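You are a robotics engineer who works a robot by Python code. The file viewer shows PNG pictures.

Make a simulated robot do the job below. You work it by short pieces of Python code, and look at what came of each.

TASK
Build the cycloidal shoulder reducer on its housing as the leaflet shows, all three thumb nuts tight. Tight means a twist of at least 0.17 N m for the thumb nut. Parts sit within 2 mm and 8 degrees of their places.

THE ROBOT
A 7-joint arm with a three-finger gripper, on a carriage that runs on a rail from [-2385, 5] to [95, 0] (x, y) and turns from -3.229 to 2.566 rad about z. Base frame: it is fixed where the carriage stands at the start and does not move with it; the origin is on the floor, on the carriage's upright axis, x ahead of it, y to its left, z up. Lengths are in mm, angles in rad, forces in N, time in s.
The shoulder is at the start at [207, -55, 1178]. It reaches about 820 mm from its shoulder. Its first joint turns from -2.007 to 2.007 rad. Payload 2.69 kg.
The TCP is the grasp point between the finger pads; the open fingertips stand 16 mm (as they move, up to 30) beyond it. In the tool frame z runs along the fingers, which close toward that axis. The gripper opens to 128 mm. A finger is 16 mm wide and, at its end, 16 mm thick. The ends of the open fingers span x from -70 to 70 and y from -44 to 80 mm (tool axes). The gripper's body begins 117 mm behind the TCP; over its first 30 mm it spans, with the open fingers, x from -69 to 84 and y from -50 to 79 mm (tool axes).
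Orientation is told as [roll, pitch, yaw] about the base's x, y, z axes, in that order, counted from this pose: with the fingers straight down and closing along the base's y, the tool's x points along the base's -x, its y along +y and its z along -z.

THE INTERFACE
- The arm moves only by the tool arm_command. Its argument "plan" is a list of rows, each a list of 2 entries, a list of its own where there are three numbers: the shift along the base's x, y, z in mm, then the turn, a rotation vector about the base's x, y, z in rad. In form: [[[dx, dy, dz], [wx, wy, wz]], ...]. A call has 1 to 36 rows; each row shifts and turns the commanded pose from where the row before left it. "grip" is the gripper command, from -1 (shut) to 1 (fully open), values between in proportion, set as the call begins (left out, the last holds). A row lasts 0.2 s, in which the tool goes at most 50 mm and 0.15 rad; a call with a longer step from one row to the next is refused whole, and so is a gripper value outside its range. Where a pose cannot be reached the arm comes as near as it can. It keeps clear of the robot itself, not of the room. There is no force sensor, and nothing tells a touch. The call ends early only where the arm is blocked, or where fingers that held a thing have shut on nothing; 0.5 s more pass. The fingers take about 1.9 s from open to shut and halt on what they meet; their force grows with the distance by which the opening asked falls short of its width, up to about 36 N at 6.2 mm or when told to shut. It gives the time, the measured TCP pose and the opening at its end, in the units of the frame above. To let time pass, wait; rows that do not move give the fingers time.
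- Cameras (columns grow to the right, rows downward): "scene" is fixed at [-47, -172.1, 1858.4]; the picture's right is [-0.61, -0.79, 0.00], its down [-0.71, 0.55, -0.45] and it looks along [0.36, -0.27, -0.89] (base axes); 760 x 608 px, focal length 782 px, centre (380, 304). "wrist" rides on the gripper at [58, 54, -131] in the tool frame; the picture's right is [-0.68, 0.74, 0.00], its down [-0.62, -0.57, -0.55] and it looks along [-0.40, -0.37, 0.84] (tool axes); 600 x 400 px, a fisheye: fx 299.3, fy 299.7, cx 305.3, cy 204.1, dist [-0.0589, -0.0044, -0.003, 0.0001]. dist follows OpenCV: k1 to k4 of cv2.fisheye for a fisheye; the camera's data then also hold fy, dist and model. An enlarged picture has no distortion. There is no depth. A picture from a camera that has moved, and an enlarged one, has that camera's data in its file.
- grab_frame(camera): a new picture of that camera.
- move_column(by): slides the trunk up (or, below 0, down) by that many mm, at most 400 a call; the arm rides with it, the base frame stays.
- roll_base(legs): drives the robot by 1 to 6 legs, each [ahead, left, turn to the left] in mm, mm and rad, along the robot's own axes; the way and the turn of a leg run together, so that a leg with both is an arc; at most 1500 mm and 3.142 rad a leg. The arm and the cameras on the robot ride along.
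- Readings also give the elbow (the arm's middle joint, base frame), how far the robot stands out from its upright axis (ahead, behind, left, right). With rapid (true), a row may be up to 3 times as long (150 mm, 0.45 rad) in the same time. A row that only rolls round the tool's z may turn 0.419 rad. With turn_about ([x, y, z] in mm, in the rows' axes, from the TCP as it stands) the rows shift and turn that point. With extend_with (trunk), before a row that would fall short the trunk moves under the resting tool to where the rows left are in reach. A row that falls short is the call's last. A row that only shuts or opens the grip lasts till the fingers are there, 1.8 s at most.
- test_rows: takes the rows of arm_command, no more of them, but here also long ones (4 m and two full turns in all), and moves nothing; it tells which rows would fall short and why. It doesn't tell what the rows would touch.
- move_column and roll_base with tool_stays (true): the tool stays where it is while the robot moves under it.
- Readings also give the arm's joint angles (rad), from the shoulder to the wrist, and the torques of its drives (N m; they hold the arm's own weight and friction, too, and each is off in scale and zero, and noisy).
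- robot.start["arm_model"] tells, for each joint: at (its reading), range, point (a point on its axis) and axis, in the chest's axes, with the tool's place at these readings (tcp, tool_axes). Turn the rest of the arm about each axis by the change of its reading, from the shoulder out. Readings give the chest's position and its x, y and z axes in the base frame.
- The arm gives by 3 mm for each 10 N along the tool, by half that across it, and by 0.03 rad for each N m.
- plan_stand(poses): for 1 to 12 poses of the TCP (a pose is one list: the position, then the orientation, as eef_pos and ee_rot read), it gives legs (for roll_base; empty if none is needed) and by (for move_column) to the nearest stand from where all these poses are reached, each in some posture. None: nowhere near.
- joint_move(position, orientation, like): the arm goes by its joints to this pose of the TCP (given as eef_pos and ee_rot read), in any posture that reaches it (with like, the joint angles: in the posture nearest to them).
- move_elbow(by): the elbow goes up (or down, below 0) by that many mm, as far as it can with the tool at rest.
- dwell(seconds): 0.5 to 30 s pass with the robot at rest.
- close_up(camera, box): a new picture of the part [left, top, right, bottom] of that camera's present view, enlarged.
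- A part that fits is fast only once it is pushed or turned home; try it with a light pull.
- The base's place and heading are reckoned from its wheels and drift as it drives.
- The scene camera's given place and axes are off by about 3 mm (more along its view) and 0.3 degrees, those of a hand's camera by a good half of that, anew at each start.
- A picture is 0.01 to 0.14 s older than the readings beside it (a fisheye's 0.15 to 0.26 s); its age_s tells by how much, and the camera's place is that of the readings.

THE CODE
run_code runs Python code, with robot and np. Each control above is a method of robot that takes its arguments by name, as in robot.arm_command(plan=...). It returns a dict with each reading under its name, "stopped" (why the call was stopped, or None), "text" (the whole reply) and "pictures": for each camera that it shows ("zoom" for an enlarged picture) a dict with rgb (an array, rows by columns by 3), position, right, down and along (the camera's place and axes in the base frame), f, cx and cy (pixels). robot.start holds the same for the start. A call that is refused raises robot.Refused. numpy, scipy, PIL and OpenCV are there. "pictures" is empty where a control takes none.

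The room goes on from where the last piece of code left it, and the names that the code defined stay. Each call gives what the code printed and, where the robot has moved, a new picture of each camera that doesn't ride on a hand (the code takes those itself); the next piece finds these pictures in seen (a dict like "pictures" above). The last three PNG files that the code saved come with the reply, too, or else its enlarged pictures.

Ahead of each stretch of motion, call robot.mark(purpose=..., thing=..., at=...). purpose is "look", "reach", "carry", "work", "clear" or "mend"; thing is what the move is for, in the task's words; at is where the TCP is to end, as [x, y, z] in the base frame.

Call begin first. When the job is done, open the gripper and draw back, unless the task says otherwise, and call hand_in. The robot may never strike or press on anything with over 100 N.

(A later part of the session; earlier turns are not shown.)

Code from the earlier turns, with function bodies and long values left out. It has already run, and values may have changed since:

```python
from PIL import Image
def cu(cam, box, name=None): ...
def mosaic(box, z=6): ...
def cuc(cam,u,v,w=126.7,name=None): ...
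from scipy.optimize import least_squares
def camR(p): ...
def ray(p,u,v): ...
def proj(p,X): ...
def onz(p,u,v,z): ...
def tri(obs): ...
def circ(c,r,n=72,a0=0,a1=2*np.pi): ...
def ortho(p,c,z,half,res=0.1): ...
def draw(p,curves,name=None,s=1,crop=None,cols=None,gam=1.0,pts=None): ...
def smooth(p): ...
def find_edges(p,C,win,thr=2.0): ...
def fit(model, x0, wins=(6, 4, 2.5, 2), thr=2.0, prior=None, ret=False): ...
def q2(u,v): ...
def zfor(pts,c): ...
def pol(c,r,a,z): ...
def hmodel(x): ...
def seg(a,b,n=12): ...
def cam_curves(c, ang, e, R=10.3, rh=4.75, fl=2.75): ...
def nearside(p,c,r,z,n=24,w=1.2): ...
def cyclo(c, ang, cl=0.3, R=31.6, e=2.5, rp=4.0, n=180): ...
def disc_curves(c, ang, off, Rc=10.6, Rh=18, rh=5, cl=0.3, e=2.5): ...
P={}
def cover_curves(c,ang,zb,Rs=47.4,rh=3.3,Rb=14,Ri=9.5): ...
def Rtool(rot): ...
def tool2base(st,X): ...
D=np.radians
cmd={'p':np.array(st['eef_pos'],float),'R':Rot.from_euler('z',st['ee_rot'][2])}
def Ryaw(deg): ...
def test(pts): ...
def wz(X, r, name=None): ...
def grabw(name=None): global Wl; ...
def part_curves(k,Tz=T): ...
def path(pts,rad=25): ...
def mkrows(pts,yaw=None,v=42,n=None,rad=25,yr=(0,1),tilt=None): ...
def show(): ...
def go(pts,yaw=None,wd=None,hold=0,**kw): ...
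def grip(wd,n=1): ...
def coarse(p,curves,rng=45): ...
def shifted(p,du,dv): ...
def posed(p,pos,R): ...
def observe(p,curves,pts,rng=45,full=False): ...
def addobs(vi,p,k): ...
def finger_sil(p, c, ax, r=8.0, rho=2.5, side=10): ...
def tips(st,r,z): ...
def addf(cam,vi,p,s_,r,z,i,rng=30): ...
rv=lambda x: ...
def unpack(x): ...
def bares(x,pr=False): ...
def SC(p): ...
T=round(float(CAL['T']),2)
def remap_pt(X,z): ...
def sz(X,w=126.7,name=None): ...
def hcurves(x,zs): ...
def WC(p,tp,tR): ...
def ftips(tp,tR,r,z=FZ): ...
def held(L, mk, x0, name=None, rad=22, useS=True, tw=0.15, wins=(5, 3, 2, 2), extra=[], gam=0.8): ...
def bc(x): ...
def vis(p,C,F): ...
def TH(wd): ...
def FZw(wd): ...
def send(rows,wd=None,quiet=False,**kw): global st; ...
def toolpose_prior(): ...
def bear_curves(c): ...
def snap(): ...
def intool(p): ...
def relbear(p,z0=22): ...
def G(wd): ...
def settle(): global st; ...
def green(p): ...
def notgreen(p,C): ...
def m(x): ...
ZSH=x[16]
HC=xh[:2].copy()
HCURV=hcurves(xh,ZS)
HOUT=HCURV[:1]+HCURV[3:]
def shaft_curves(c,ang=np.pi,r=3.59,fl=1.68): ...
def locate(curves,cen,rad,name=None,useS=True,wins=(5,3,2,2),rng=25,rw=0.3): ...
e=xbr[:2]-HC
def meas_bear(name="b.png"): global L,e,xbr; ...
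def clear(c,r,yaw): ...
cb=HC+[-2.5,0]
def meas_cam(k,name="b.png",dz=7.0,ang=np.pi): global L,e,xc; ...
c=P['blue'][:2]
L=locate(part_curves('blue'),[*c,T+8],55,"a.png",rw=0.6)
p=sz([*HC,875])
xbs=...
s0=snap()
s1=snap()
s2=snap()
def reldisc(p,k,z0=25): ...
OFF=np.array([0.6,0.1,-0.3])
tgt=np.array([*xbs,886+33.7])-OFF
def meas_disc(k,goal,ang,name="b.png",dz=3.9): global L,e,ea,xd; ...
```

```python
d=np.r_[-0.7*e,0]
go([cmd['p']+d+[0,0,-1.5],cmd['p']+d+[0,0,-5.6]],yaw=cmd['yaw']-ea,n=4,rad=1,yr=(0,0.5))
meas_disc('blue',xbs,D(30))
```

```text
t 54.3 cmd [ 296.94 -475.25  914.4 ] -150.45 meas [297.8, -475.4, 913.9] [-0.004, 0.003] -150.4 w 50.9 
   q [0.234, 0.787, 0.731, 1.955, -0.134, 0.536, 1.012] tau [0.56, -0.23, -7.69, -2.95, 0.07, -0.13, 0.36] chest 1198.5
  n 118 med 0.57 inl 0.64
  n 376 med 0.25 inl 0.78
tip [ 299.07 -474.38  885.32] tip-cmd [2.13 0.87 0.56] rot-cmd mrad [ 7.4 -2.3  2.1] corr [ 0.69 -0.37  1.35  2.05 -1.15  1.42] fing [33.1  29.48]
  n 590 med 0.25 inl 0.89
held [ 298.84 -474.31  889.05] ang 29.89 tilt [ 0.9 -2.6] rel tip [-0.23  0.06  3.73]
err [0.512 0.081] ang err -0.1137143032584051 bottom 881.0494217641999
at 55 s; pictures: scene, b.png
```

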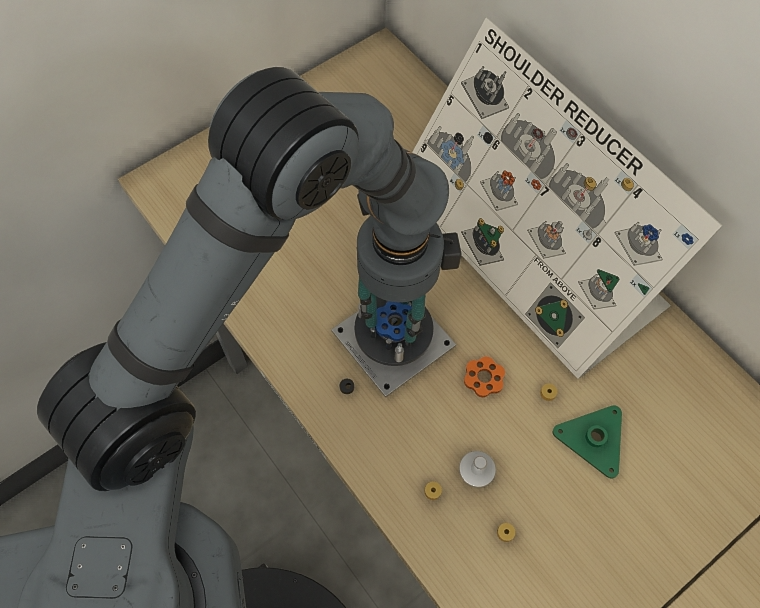

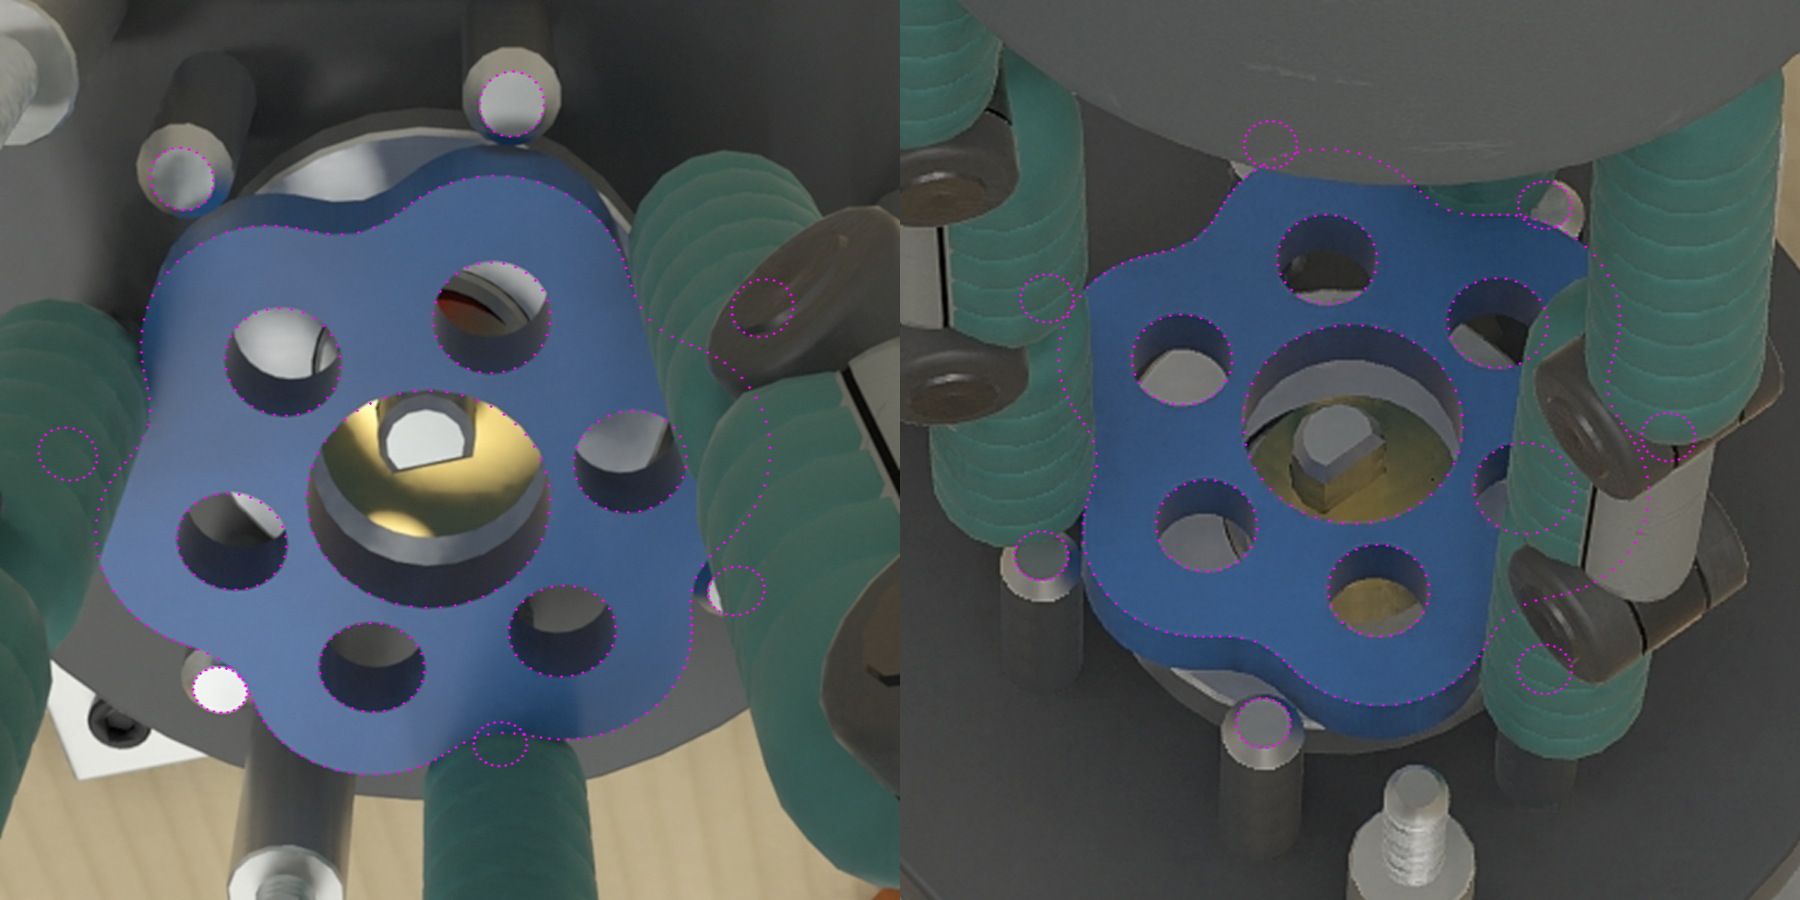

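```python
go([cmd['p']+[-e[0],-e[1],-0.4]],n=1)
meas_disc('blue',xbs,D(30),name=None)
```

```text
t 55.5 cmd [ 296.43 -475.33  914.  ] -150.45 meas [297.0, -474.3, 914.6] [-0.004, 0.003] -150.4 w 50.6 
   q [0.234, 0.789, 0.733, 1.955, -0.133, 0.532, 1.011] tau [1.36, -0.76, -7.83, -3.59, -0.21, -0.01, 0.39] chest 1198.5
  n 116 med 0.53 inl 0.61
  n 375 med 0.26 inl 0.77
tip [ 298.26 -474.51  884.67] tip-cmd [1.83 0.82 0.3 ] rot-cmd mrad [ 7.7 -2.7  2.6] corr [ 0.47 -0.27  0.58  2.04 -1.96  1.58] fing [33.09 29.48]
  n 592 med 0.24 inl 0.93
held [ 298.02 -474.46  888.38] ang 29.89 tilt [ 2.5 -3.9] rel tip [-0.24  0.05  3.71]
err [-0.311 -0.065] ang err -0.11060941438397663 bottom 880.3815099383746
at 56 s; pictures: scene, 234_zoom.png, 235_zoom.png, 236_zoom.png
```

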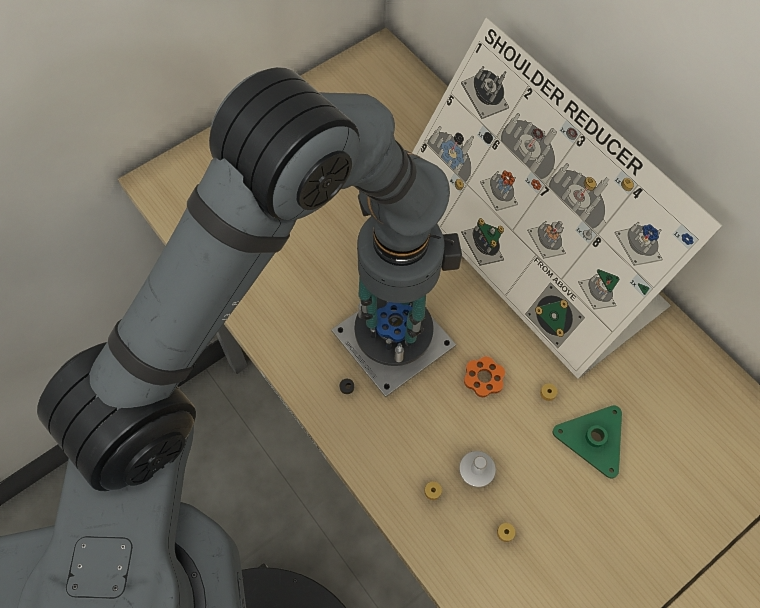

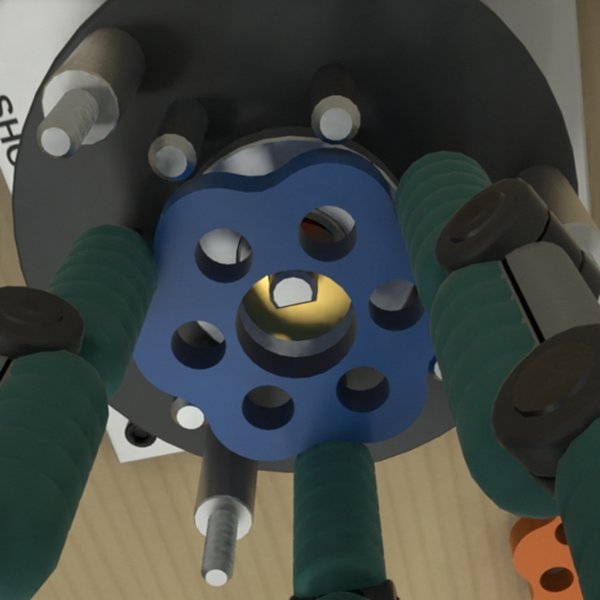

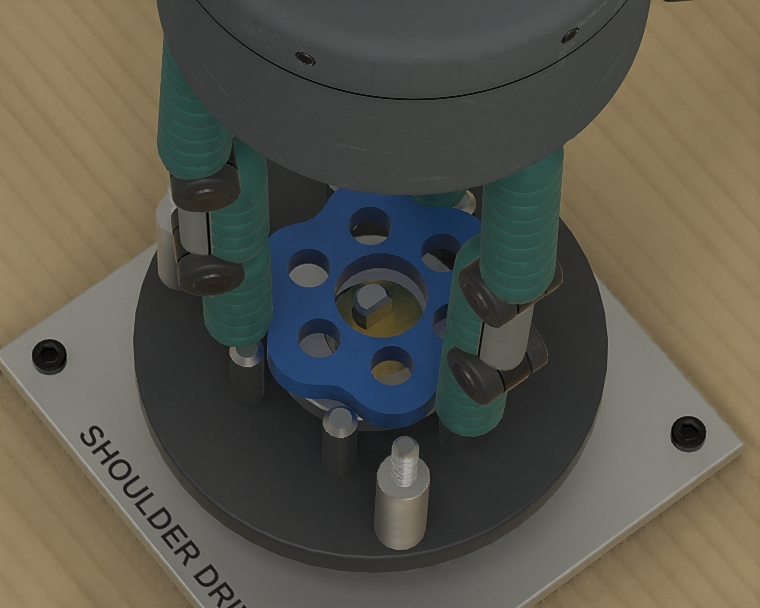

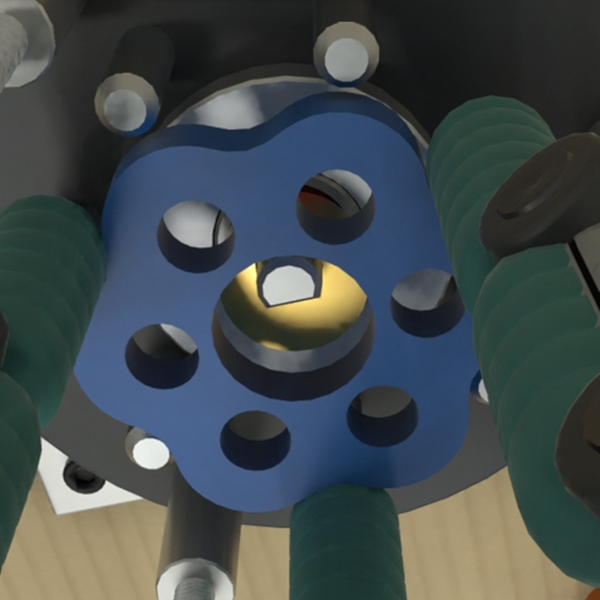

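```python
go([cmd['p']+[-e[0]/1.5,-e[1]/1.5,0]],n=1)
meas_disc('blue',xbs,D(30),name="a.png")
def seated_disc(k,goal,ztop,name="b.png"):
    global L,xd
    settle();L=locate(HOUT,[*HC,878],62,rw=0.8);off=np.pi/6 if k=='blue' else 0
    xd=held(L,lambda c,a:disc_curves(c,a,off,*P[k][3:]),[*goal,ztop,D(30)],name,rad=38,wins=(6,4,3,2,2),tw=0.01)
if np.linalg.norm(e)<0.17:
    robot.mark(purpose="clear",thing="blue cycloid disc",at=list(map(float,cmd['p'])))
    grip(57,2);seated_disc('blue',xbs,874.4)
```

```text
t 56.2 cmd [ 296.64 -475.28  914.  ] -150.45 meas [297.0, -474.2, 914.6] [-0.004, 0.003] -150.4 w 50.6 
   q [0.234, 0.789, 0.733, 1.955, -0.133, 0.532, 1.011] tau [1.16, -0.44, -7.78, -3.11, -0.04, 0.02, 0.31] chest 1198.5
  n 116 med 0.56 inl 0.66
  n 383 med 0.26 inl 0.77
tip [ 298.25 -474.51  884.64] tip-cmd [1.61 0.77 0.27] rot-cmd mrad [ 7.7 -2.6  2.6] corr [ 0.46 -0.27  0.55  2.   -1.81  1.57] fing [33.05 29.66]
  n 590 med 0.24 inl 0.94
held [ 298.03 -474.46  888.37] ang 29.89 tilt [ 2.2 -3.9] rel tip [-0.23  0.05  3.73]
err [-0.307 -0.071] ang err -0.1092064966442266 bottom 880.369621841095
at 57 s; pictures: scene, a.png
```

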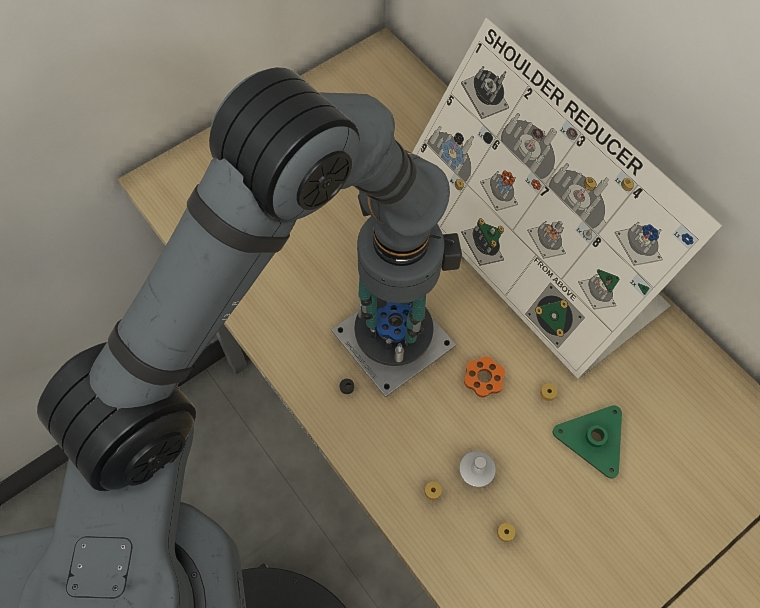

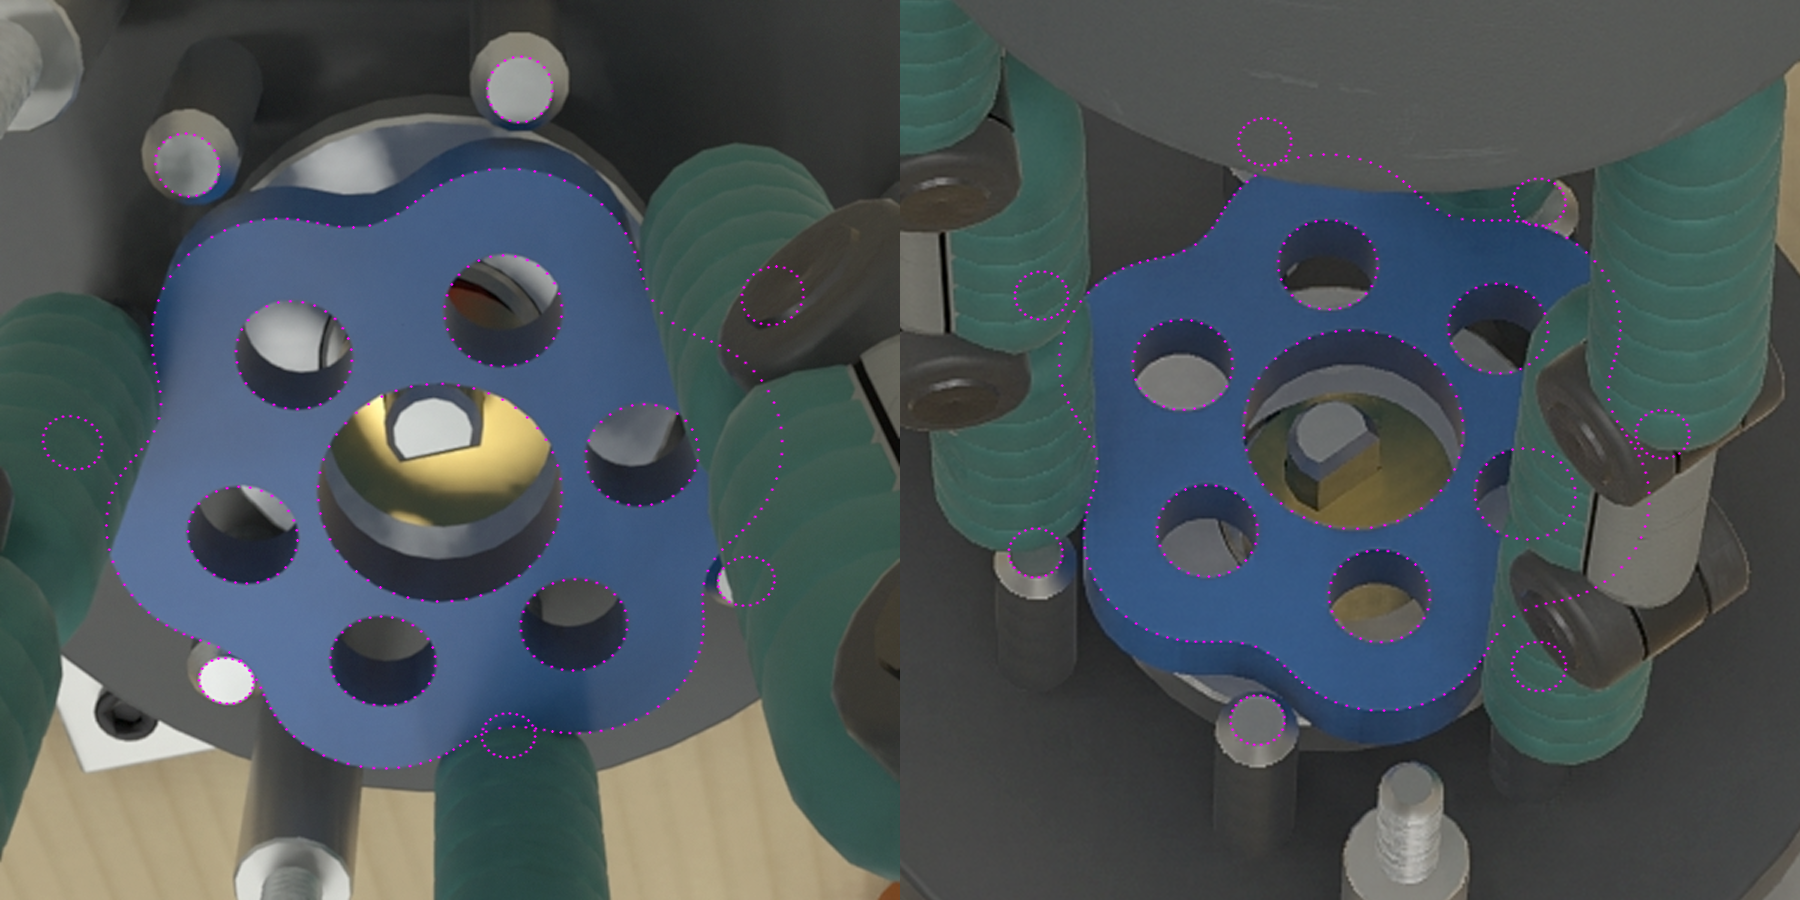

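```python
go([cmd['p']+[0.17,0.03,0]],n=1)
meas_disc('blue',xbs,D(30),name="a.png")
if np.linalg.norm(e)<0.2:
    robot.mark(purpose="clear",thing="blue cycloid disc",at=list(map(float,cmd['p'])))
    grip(57,2);seated_disc('blue',xbs,874.4)
```

```text
t 57.0 cmd [ 296.81 -475.25  914.  ] -150.45 meas [297.0, -474.2, 914.6] [-0.004, 0.003] -150.4 w 50.6 
   q [0.234, 0.789, 0.733, 1.955, -0.133, 0.532, 1.011] tau [1.23, -0.36, -7.7, -3.25, -0.09, -0.02, 0.35] chest 1198.5
  n 117 med 0.55 inl 0.63
  n 380 med 0.25 inl 0.77
tip [ 298.25 -474.52  884.65] tip-cmd [1.45 0.74 0.29] rot-cmd mrad [ 7.8 -2.7  2.5] corr [ 0.47 -0.28  0.56  2.15 -1.95  1.48] fing [33.11 29.46]
  n 591 med 0.24 inl 0.94
held [ 298.02 -474.46  888.37] ang 29.89 tilt [ 2.4 -3.9] rel tip [-0.23  0.05  3.72]
err [-0.31  -0.073] ang err -0.11217484990417237 bottom 880.3727401536196
at 58 s; pictures: scene, a.png
```

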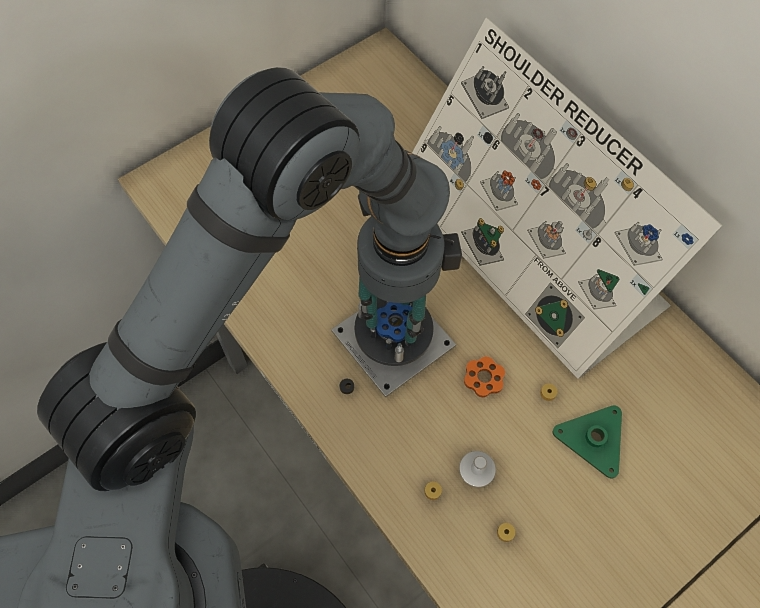

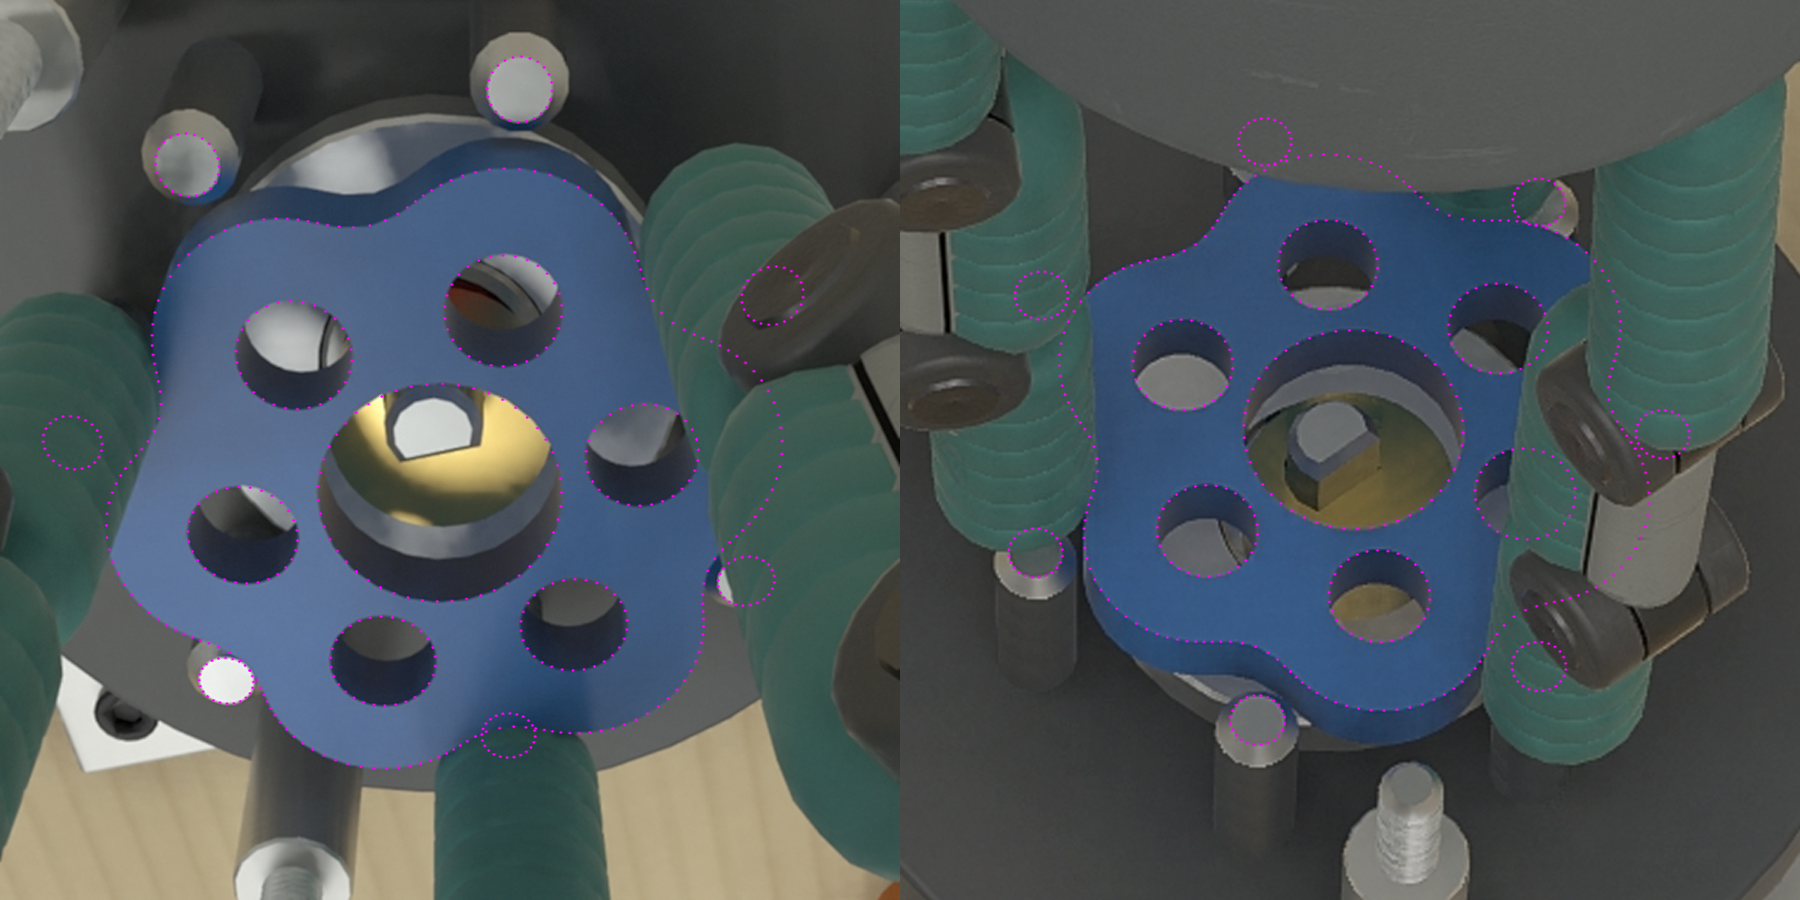

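```python
robot.mark(purpose="clear",thing="blue cycloid disc",at=list(map(float,cmd['p'])))
grip(56,2);seated_disc('blue',xbs,874.4)
```

```text
t 58.3 cmd [ 296.81 -475.25  914.  ] -150.45 meas [297.0, -474.2, 914.6] [-0.004, 0.003] -150.4 w 56.0 
   q [0.234, 0.789, 0.733, 1.955, -0.133, 0.532, 1.011] tau [1.12, -0.55, -7.71, -3.59, -0.03, -0.06, 0.33] chest 1198.5
  n 125 med 0.44 inl 0.76
  n 394 med 0.28 inl 0.75
tip [ 298.23 -474.51  884.58] tip-cmd [1.42 0.75 0.21] rot-cmd mrad [ 7.5 -2.5  2.7] corr [ 0.44 -0.22  0.49  1.86 -1.71  1.72] fing [35.97 29.55]
  n 690 med 0.26 inl 0.82
held [ 298.49 -474.74  874.66] ang 29.29 tilt [-0.8 -2.3] rel tip [ 0.26 -0.23 -9.91]
at 59 s; pictures: scene, b.png
```

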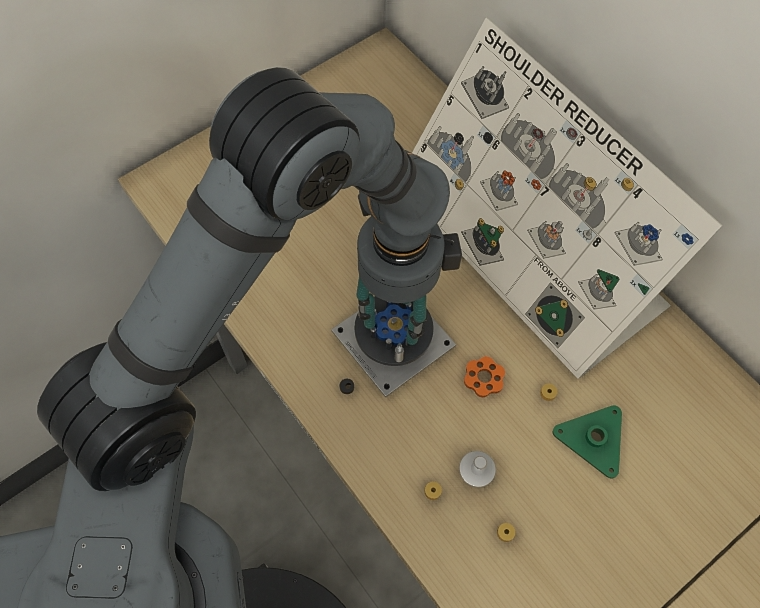

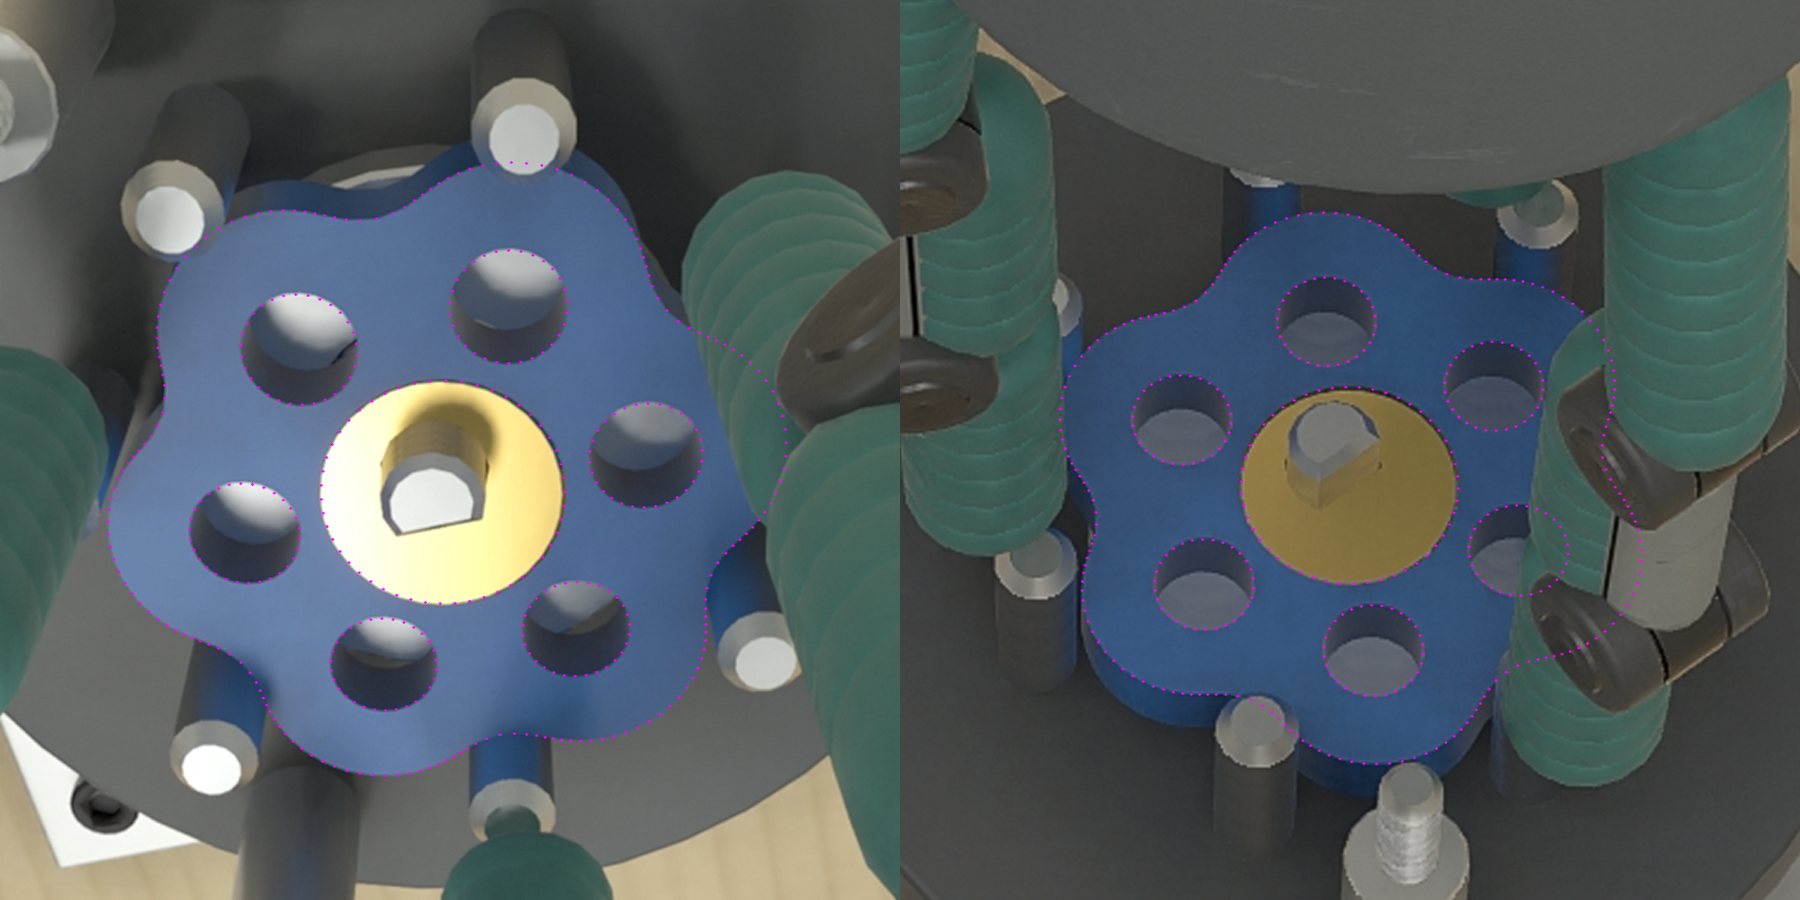

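```python
XBLUE=xd.copy()
c=P['black'][:2];FZ=FZw(31)
robot.mark(purpose="reach",thing="black eccentric cam",at=[float(c[0]),float(c[1]),851.0])
o=np.array([0.7,0.5])
go([[*cmd['p'][:2],950],[*(c-o),950],[*(c-o),851.2]],yaw=-118.4,wd=31,rad=20,v=36,yr=(0.12,0.75),tilt=[-0.004,0.003]);settle()
L=locate(part_curves('black'),[*c,T+8],40,"a.png")
print(L['tip'][:2]-c)
```

```text
t 61.1 cmd [ 280.78 -376.43  851.2 ] -118.4 meas [281.3, -375.7, 852.5] [-0.004, -0.002] -118.37 w 30.7 
   q [0.023, 1.093, 0.838, 2.281, -0.185, 0.028, 0.668] tau [0.77, -0.28, -6.74, -0.58, -0.16, 0.08, 0.35] chest 1197.4
  n 125 med 0.54 inl 0.68
  n 176 med 0.23 inl 0.85
tip [ 281.56 -375.47  822.42] tip-cmd [0.78 0.95 0.62] rot-cmd mrad [ 1.9  5.3 -0.4] corr [-0.07  0.13 -1.15 -0.    0.01  0.03] fing [23.43 29.68]
[0.082 0.452]
at 62 s; pictures: scene, a.png
```

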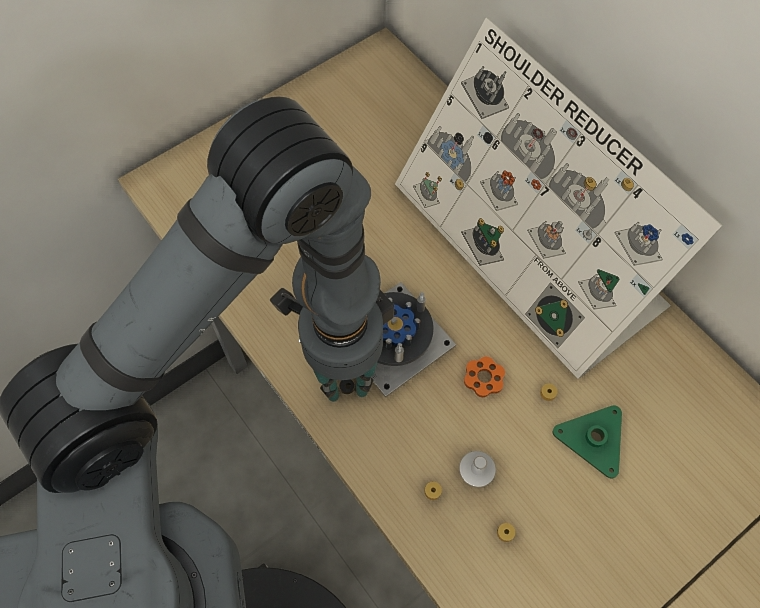

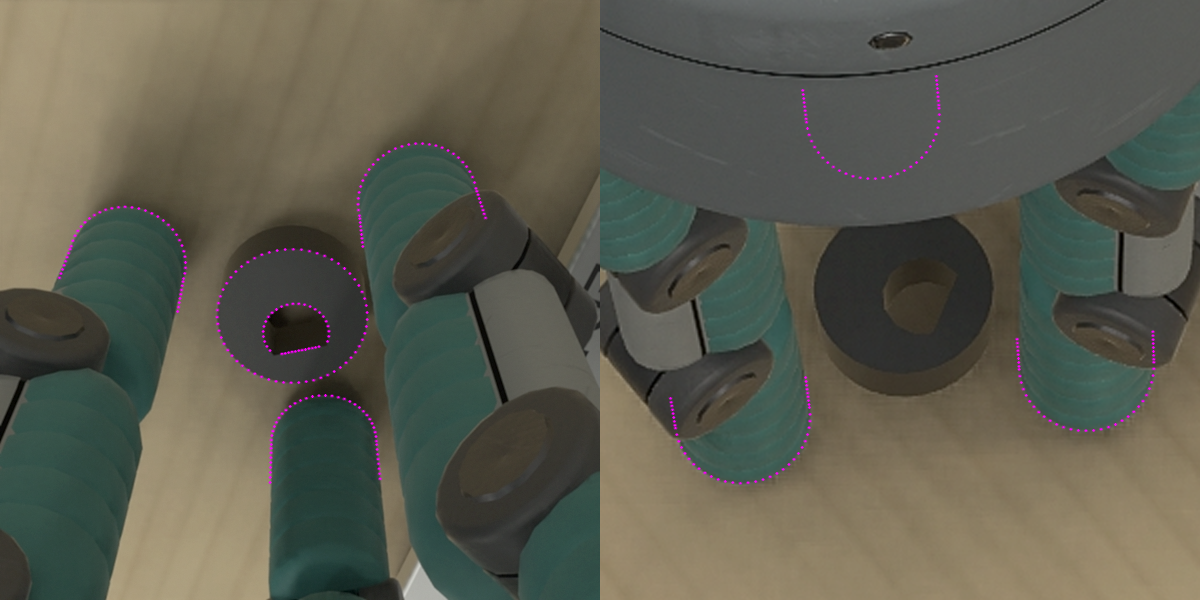

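```python
go([cmd['p']+[0,-0.3,-1.7]],n=1)
grip(18.6,2);FZ=28.7
OFF=np.array([1.3,0.7,0.2])
ck=HC+[2.45,0]
robot.mark(purpose="carry",thing="black eccentric cam",at=[float(ck[0]),float(ck[1]),905.0])
tgt=np.array([*ck,887+FZ])-OFF
go([[*cmd['p'][:2],948],[*tgt[:2],948],tgt],yaw=-150.2,rad=20,v=30,yr=(0.15,0.85))
meas_cam('black',dz=6.3)
```

```text
t 62.1 cmd [ 280.78 -376.73  849.5 ] -118.4 meas [282.2, -377.1, 851.2] [-0.006, -0.002] -118.49 w 30.7 
   q [0.016, 1.1, 0.845, 2.271, -0.188, 0.031, 0.674] tau [0.56, -0.81, -6.76, -1.0, -0.1, 0.05, 0.33] chest 1197.5
t 63.1 cmd [ 280.78 -376.73  849.5 ] -118.4 meas [282.7, -375.3, 849.9] [-0.006, -0.002] -118.49 w 20.8 
   q [0.01, 1.105, 0.845, 2.272, -0.19, 0.03, 0.674] tau [2.03, -0.96, -6.94, -0.28, -0.03, -0.09, 0.38] chest 1197.5
t 65.4 cmd [ 302.04 -475.17  915.5 ] -150.2 meas [301.2, -474.2, 916.0] [-0.005, 0.001] -150.17 w 20.8 
   q [0.216, 0.796, 0.728, 1.95, -0.141, 0.541, 1.021] tau [0.83, -0.09, -8.02, -3.31, 0.1, -0.13, 0.33] chest 1197.6
  n 107 med 0.51 inl 0.58
  n 426 med 0.25 inl 0.8
tip [ 302.63 -473.83  888.27] tip-cmd [0.59 1.34 1.47] rot-cmd mrad [ 3.1 -0.1  1.4] corr [ 0.15 -0.15  1.15  0.22 -0.05  0.46] fing [18.15 28.69]
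  n 111 med 0.19 inl 0.91
held [ 302.41 -473.84  894.08] ang 178.77 tilt [-1.9  0.9] rel tip [-0.22 -0.01  5.81]
hole err [-0.91   0.685] ang err -1.225124935013838 bottom 886.0833329326741
at 66 s; pictures: scene, b.png
```

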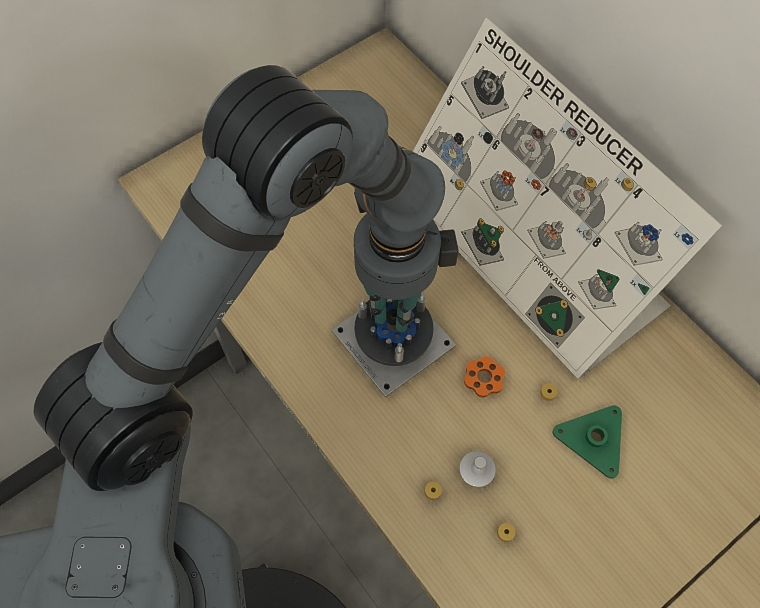

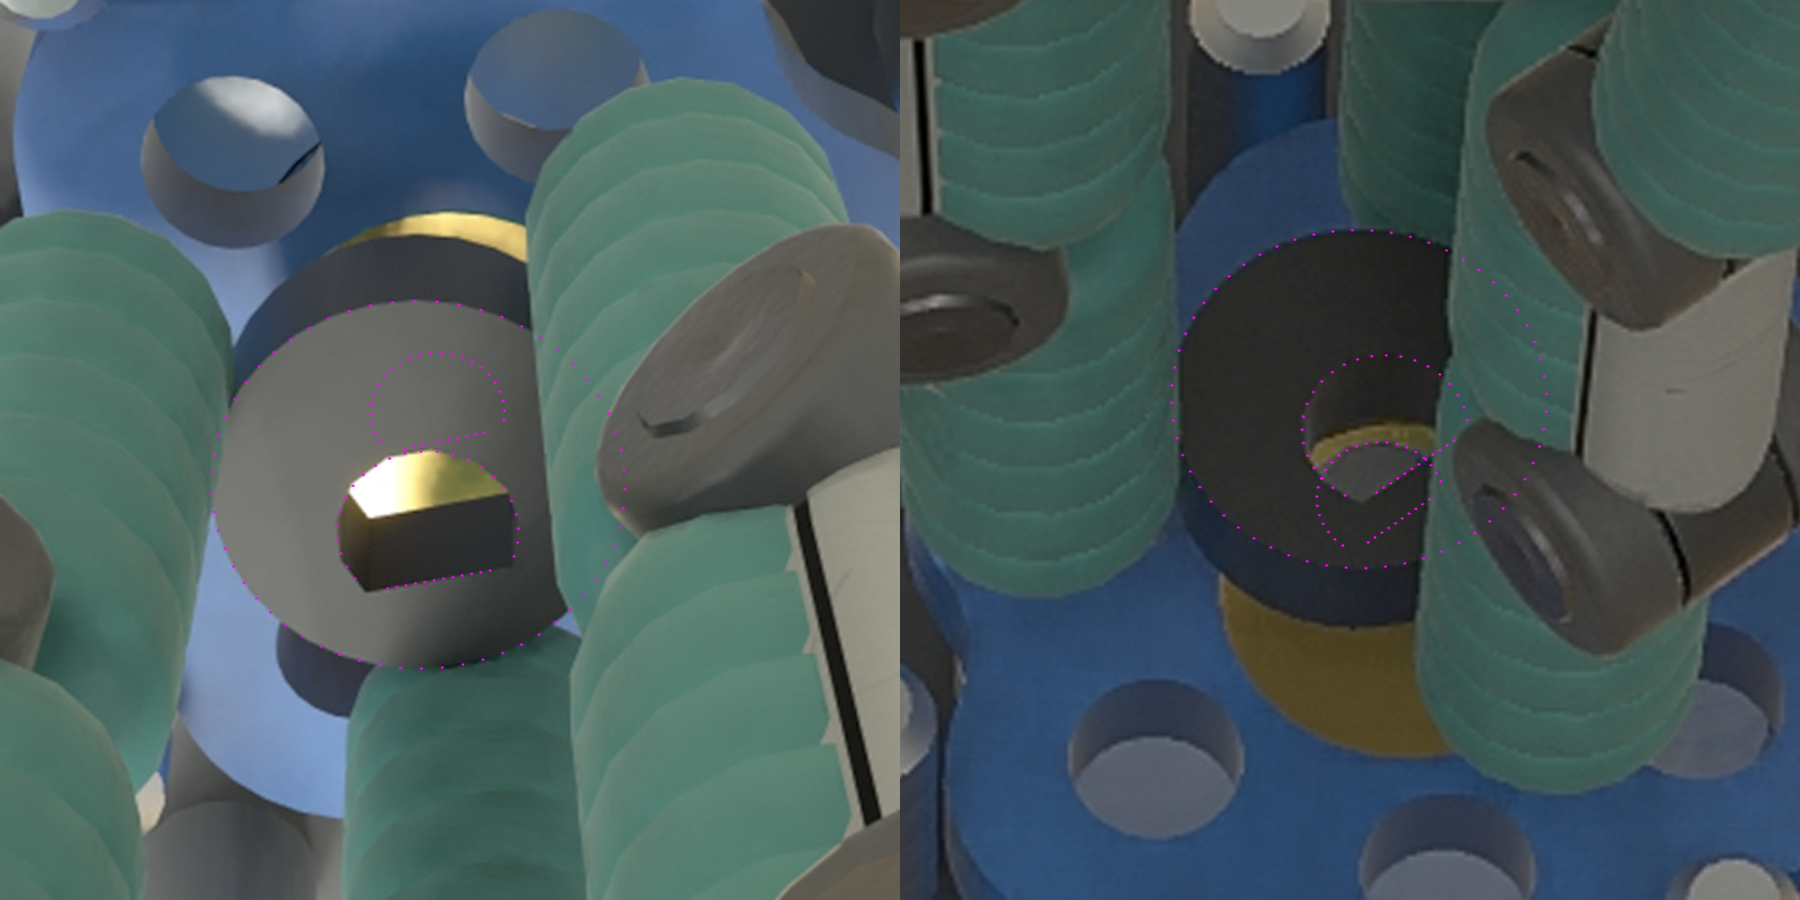

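```python
go([cmd['p']+[-0.7*e[0],-0.7*e[1],883.7-(xc[2]-8)]],yaw=cmd['yaw']-(np.degrees(xc[3])-180),n=2);meas_cam('black',dz=5.8,name="a.png")
if np.linalg.norm(e)<0.75:
    go([cmd['p']+[-0.8*e[0],-0.8*e[1],-0.6],cmd['p']+[-0.8*e[0],-0.8*e[1],-5]],n=4,rad=0.5);meas_cam('black',dz=5.8)
```

```text
t 66.5 cmd [ 302.67 -475.65  913.12] -148.97 meas [303.4, -474.0, 915.0] [0.0, -0.002] -149.08 w 20.8 
   q [0.216, 0.794, 0.737, 1.948, -0.14, 0.531, 1.007] tau [1.64, -0.92, -7.71, -2.96, 0.02, -0.11, 0.26] chest 1197.6
  n 109 med 0.55 inl 0.57
  n 415 med 0.25 inl 0.8
tip [ 303.44 -474.52  885.66] tip-cmd [0.77 1.13 1.24] rot-cmd mrad [ 2.7  0.4 -1.8] corr [ 0.21 -0.23  0.63  1.78 -0.11  1.16] fing [18.14 28.71]
  n 109 med 0.22 inl 0.89
held [ 303.16 -474.5   891.35] ang 179.87 tilt [-4.3  2.2] rel tip [-0.28  0.02  5.69]
hole err [-0.157 -0.026] ang err -0.13015907757909417 bottom 883.3524602811556
t 68.0 cmd [ 302.8  -475.63  908.12] -148.97 meas [302.8, -474.5, 909.2] [-0.002, -0.001] -149.2 w 20.8 
   q [0.215, 0.794, 0.754, 1.941, -0.136, 0.52, 1.012] tau [1.33, -1.35, -8.0, -4.64, 0.09, -0.56, 0.29] chest 1197.6
  n 104 med 0.53 inl 0.62
  n 431 med 0.25 inl 0.76
tip [ 303.89 -474.73  880.21] tip-cmd [1.1 0.9 0.8] rot-cmd mrad [ 5.3  1.5 -2.7] corr [ 0.58 -0.86  0.56  0.22 -0.02  3.38] fing [18.1  28.87]
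  n 110 med 0.23 inl 0.9
held [ 303.6  -474.72  885.88] ang 180.08 tilt [-4.3  1.8] rel tip [-0.29  0.01  5.66]
hole err [ 0.281 -0.255] ang err 0.07857700483194208 bottom 877.8758786146218
at 68 s; pictures: scene, a.png, b.png
```

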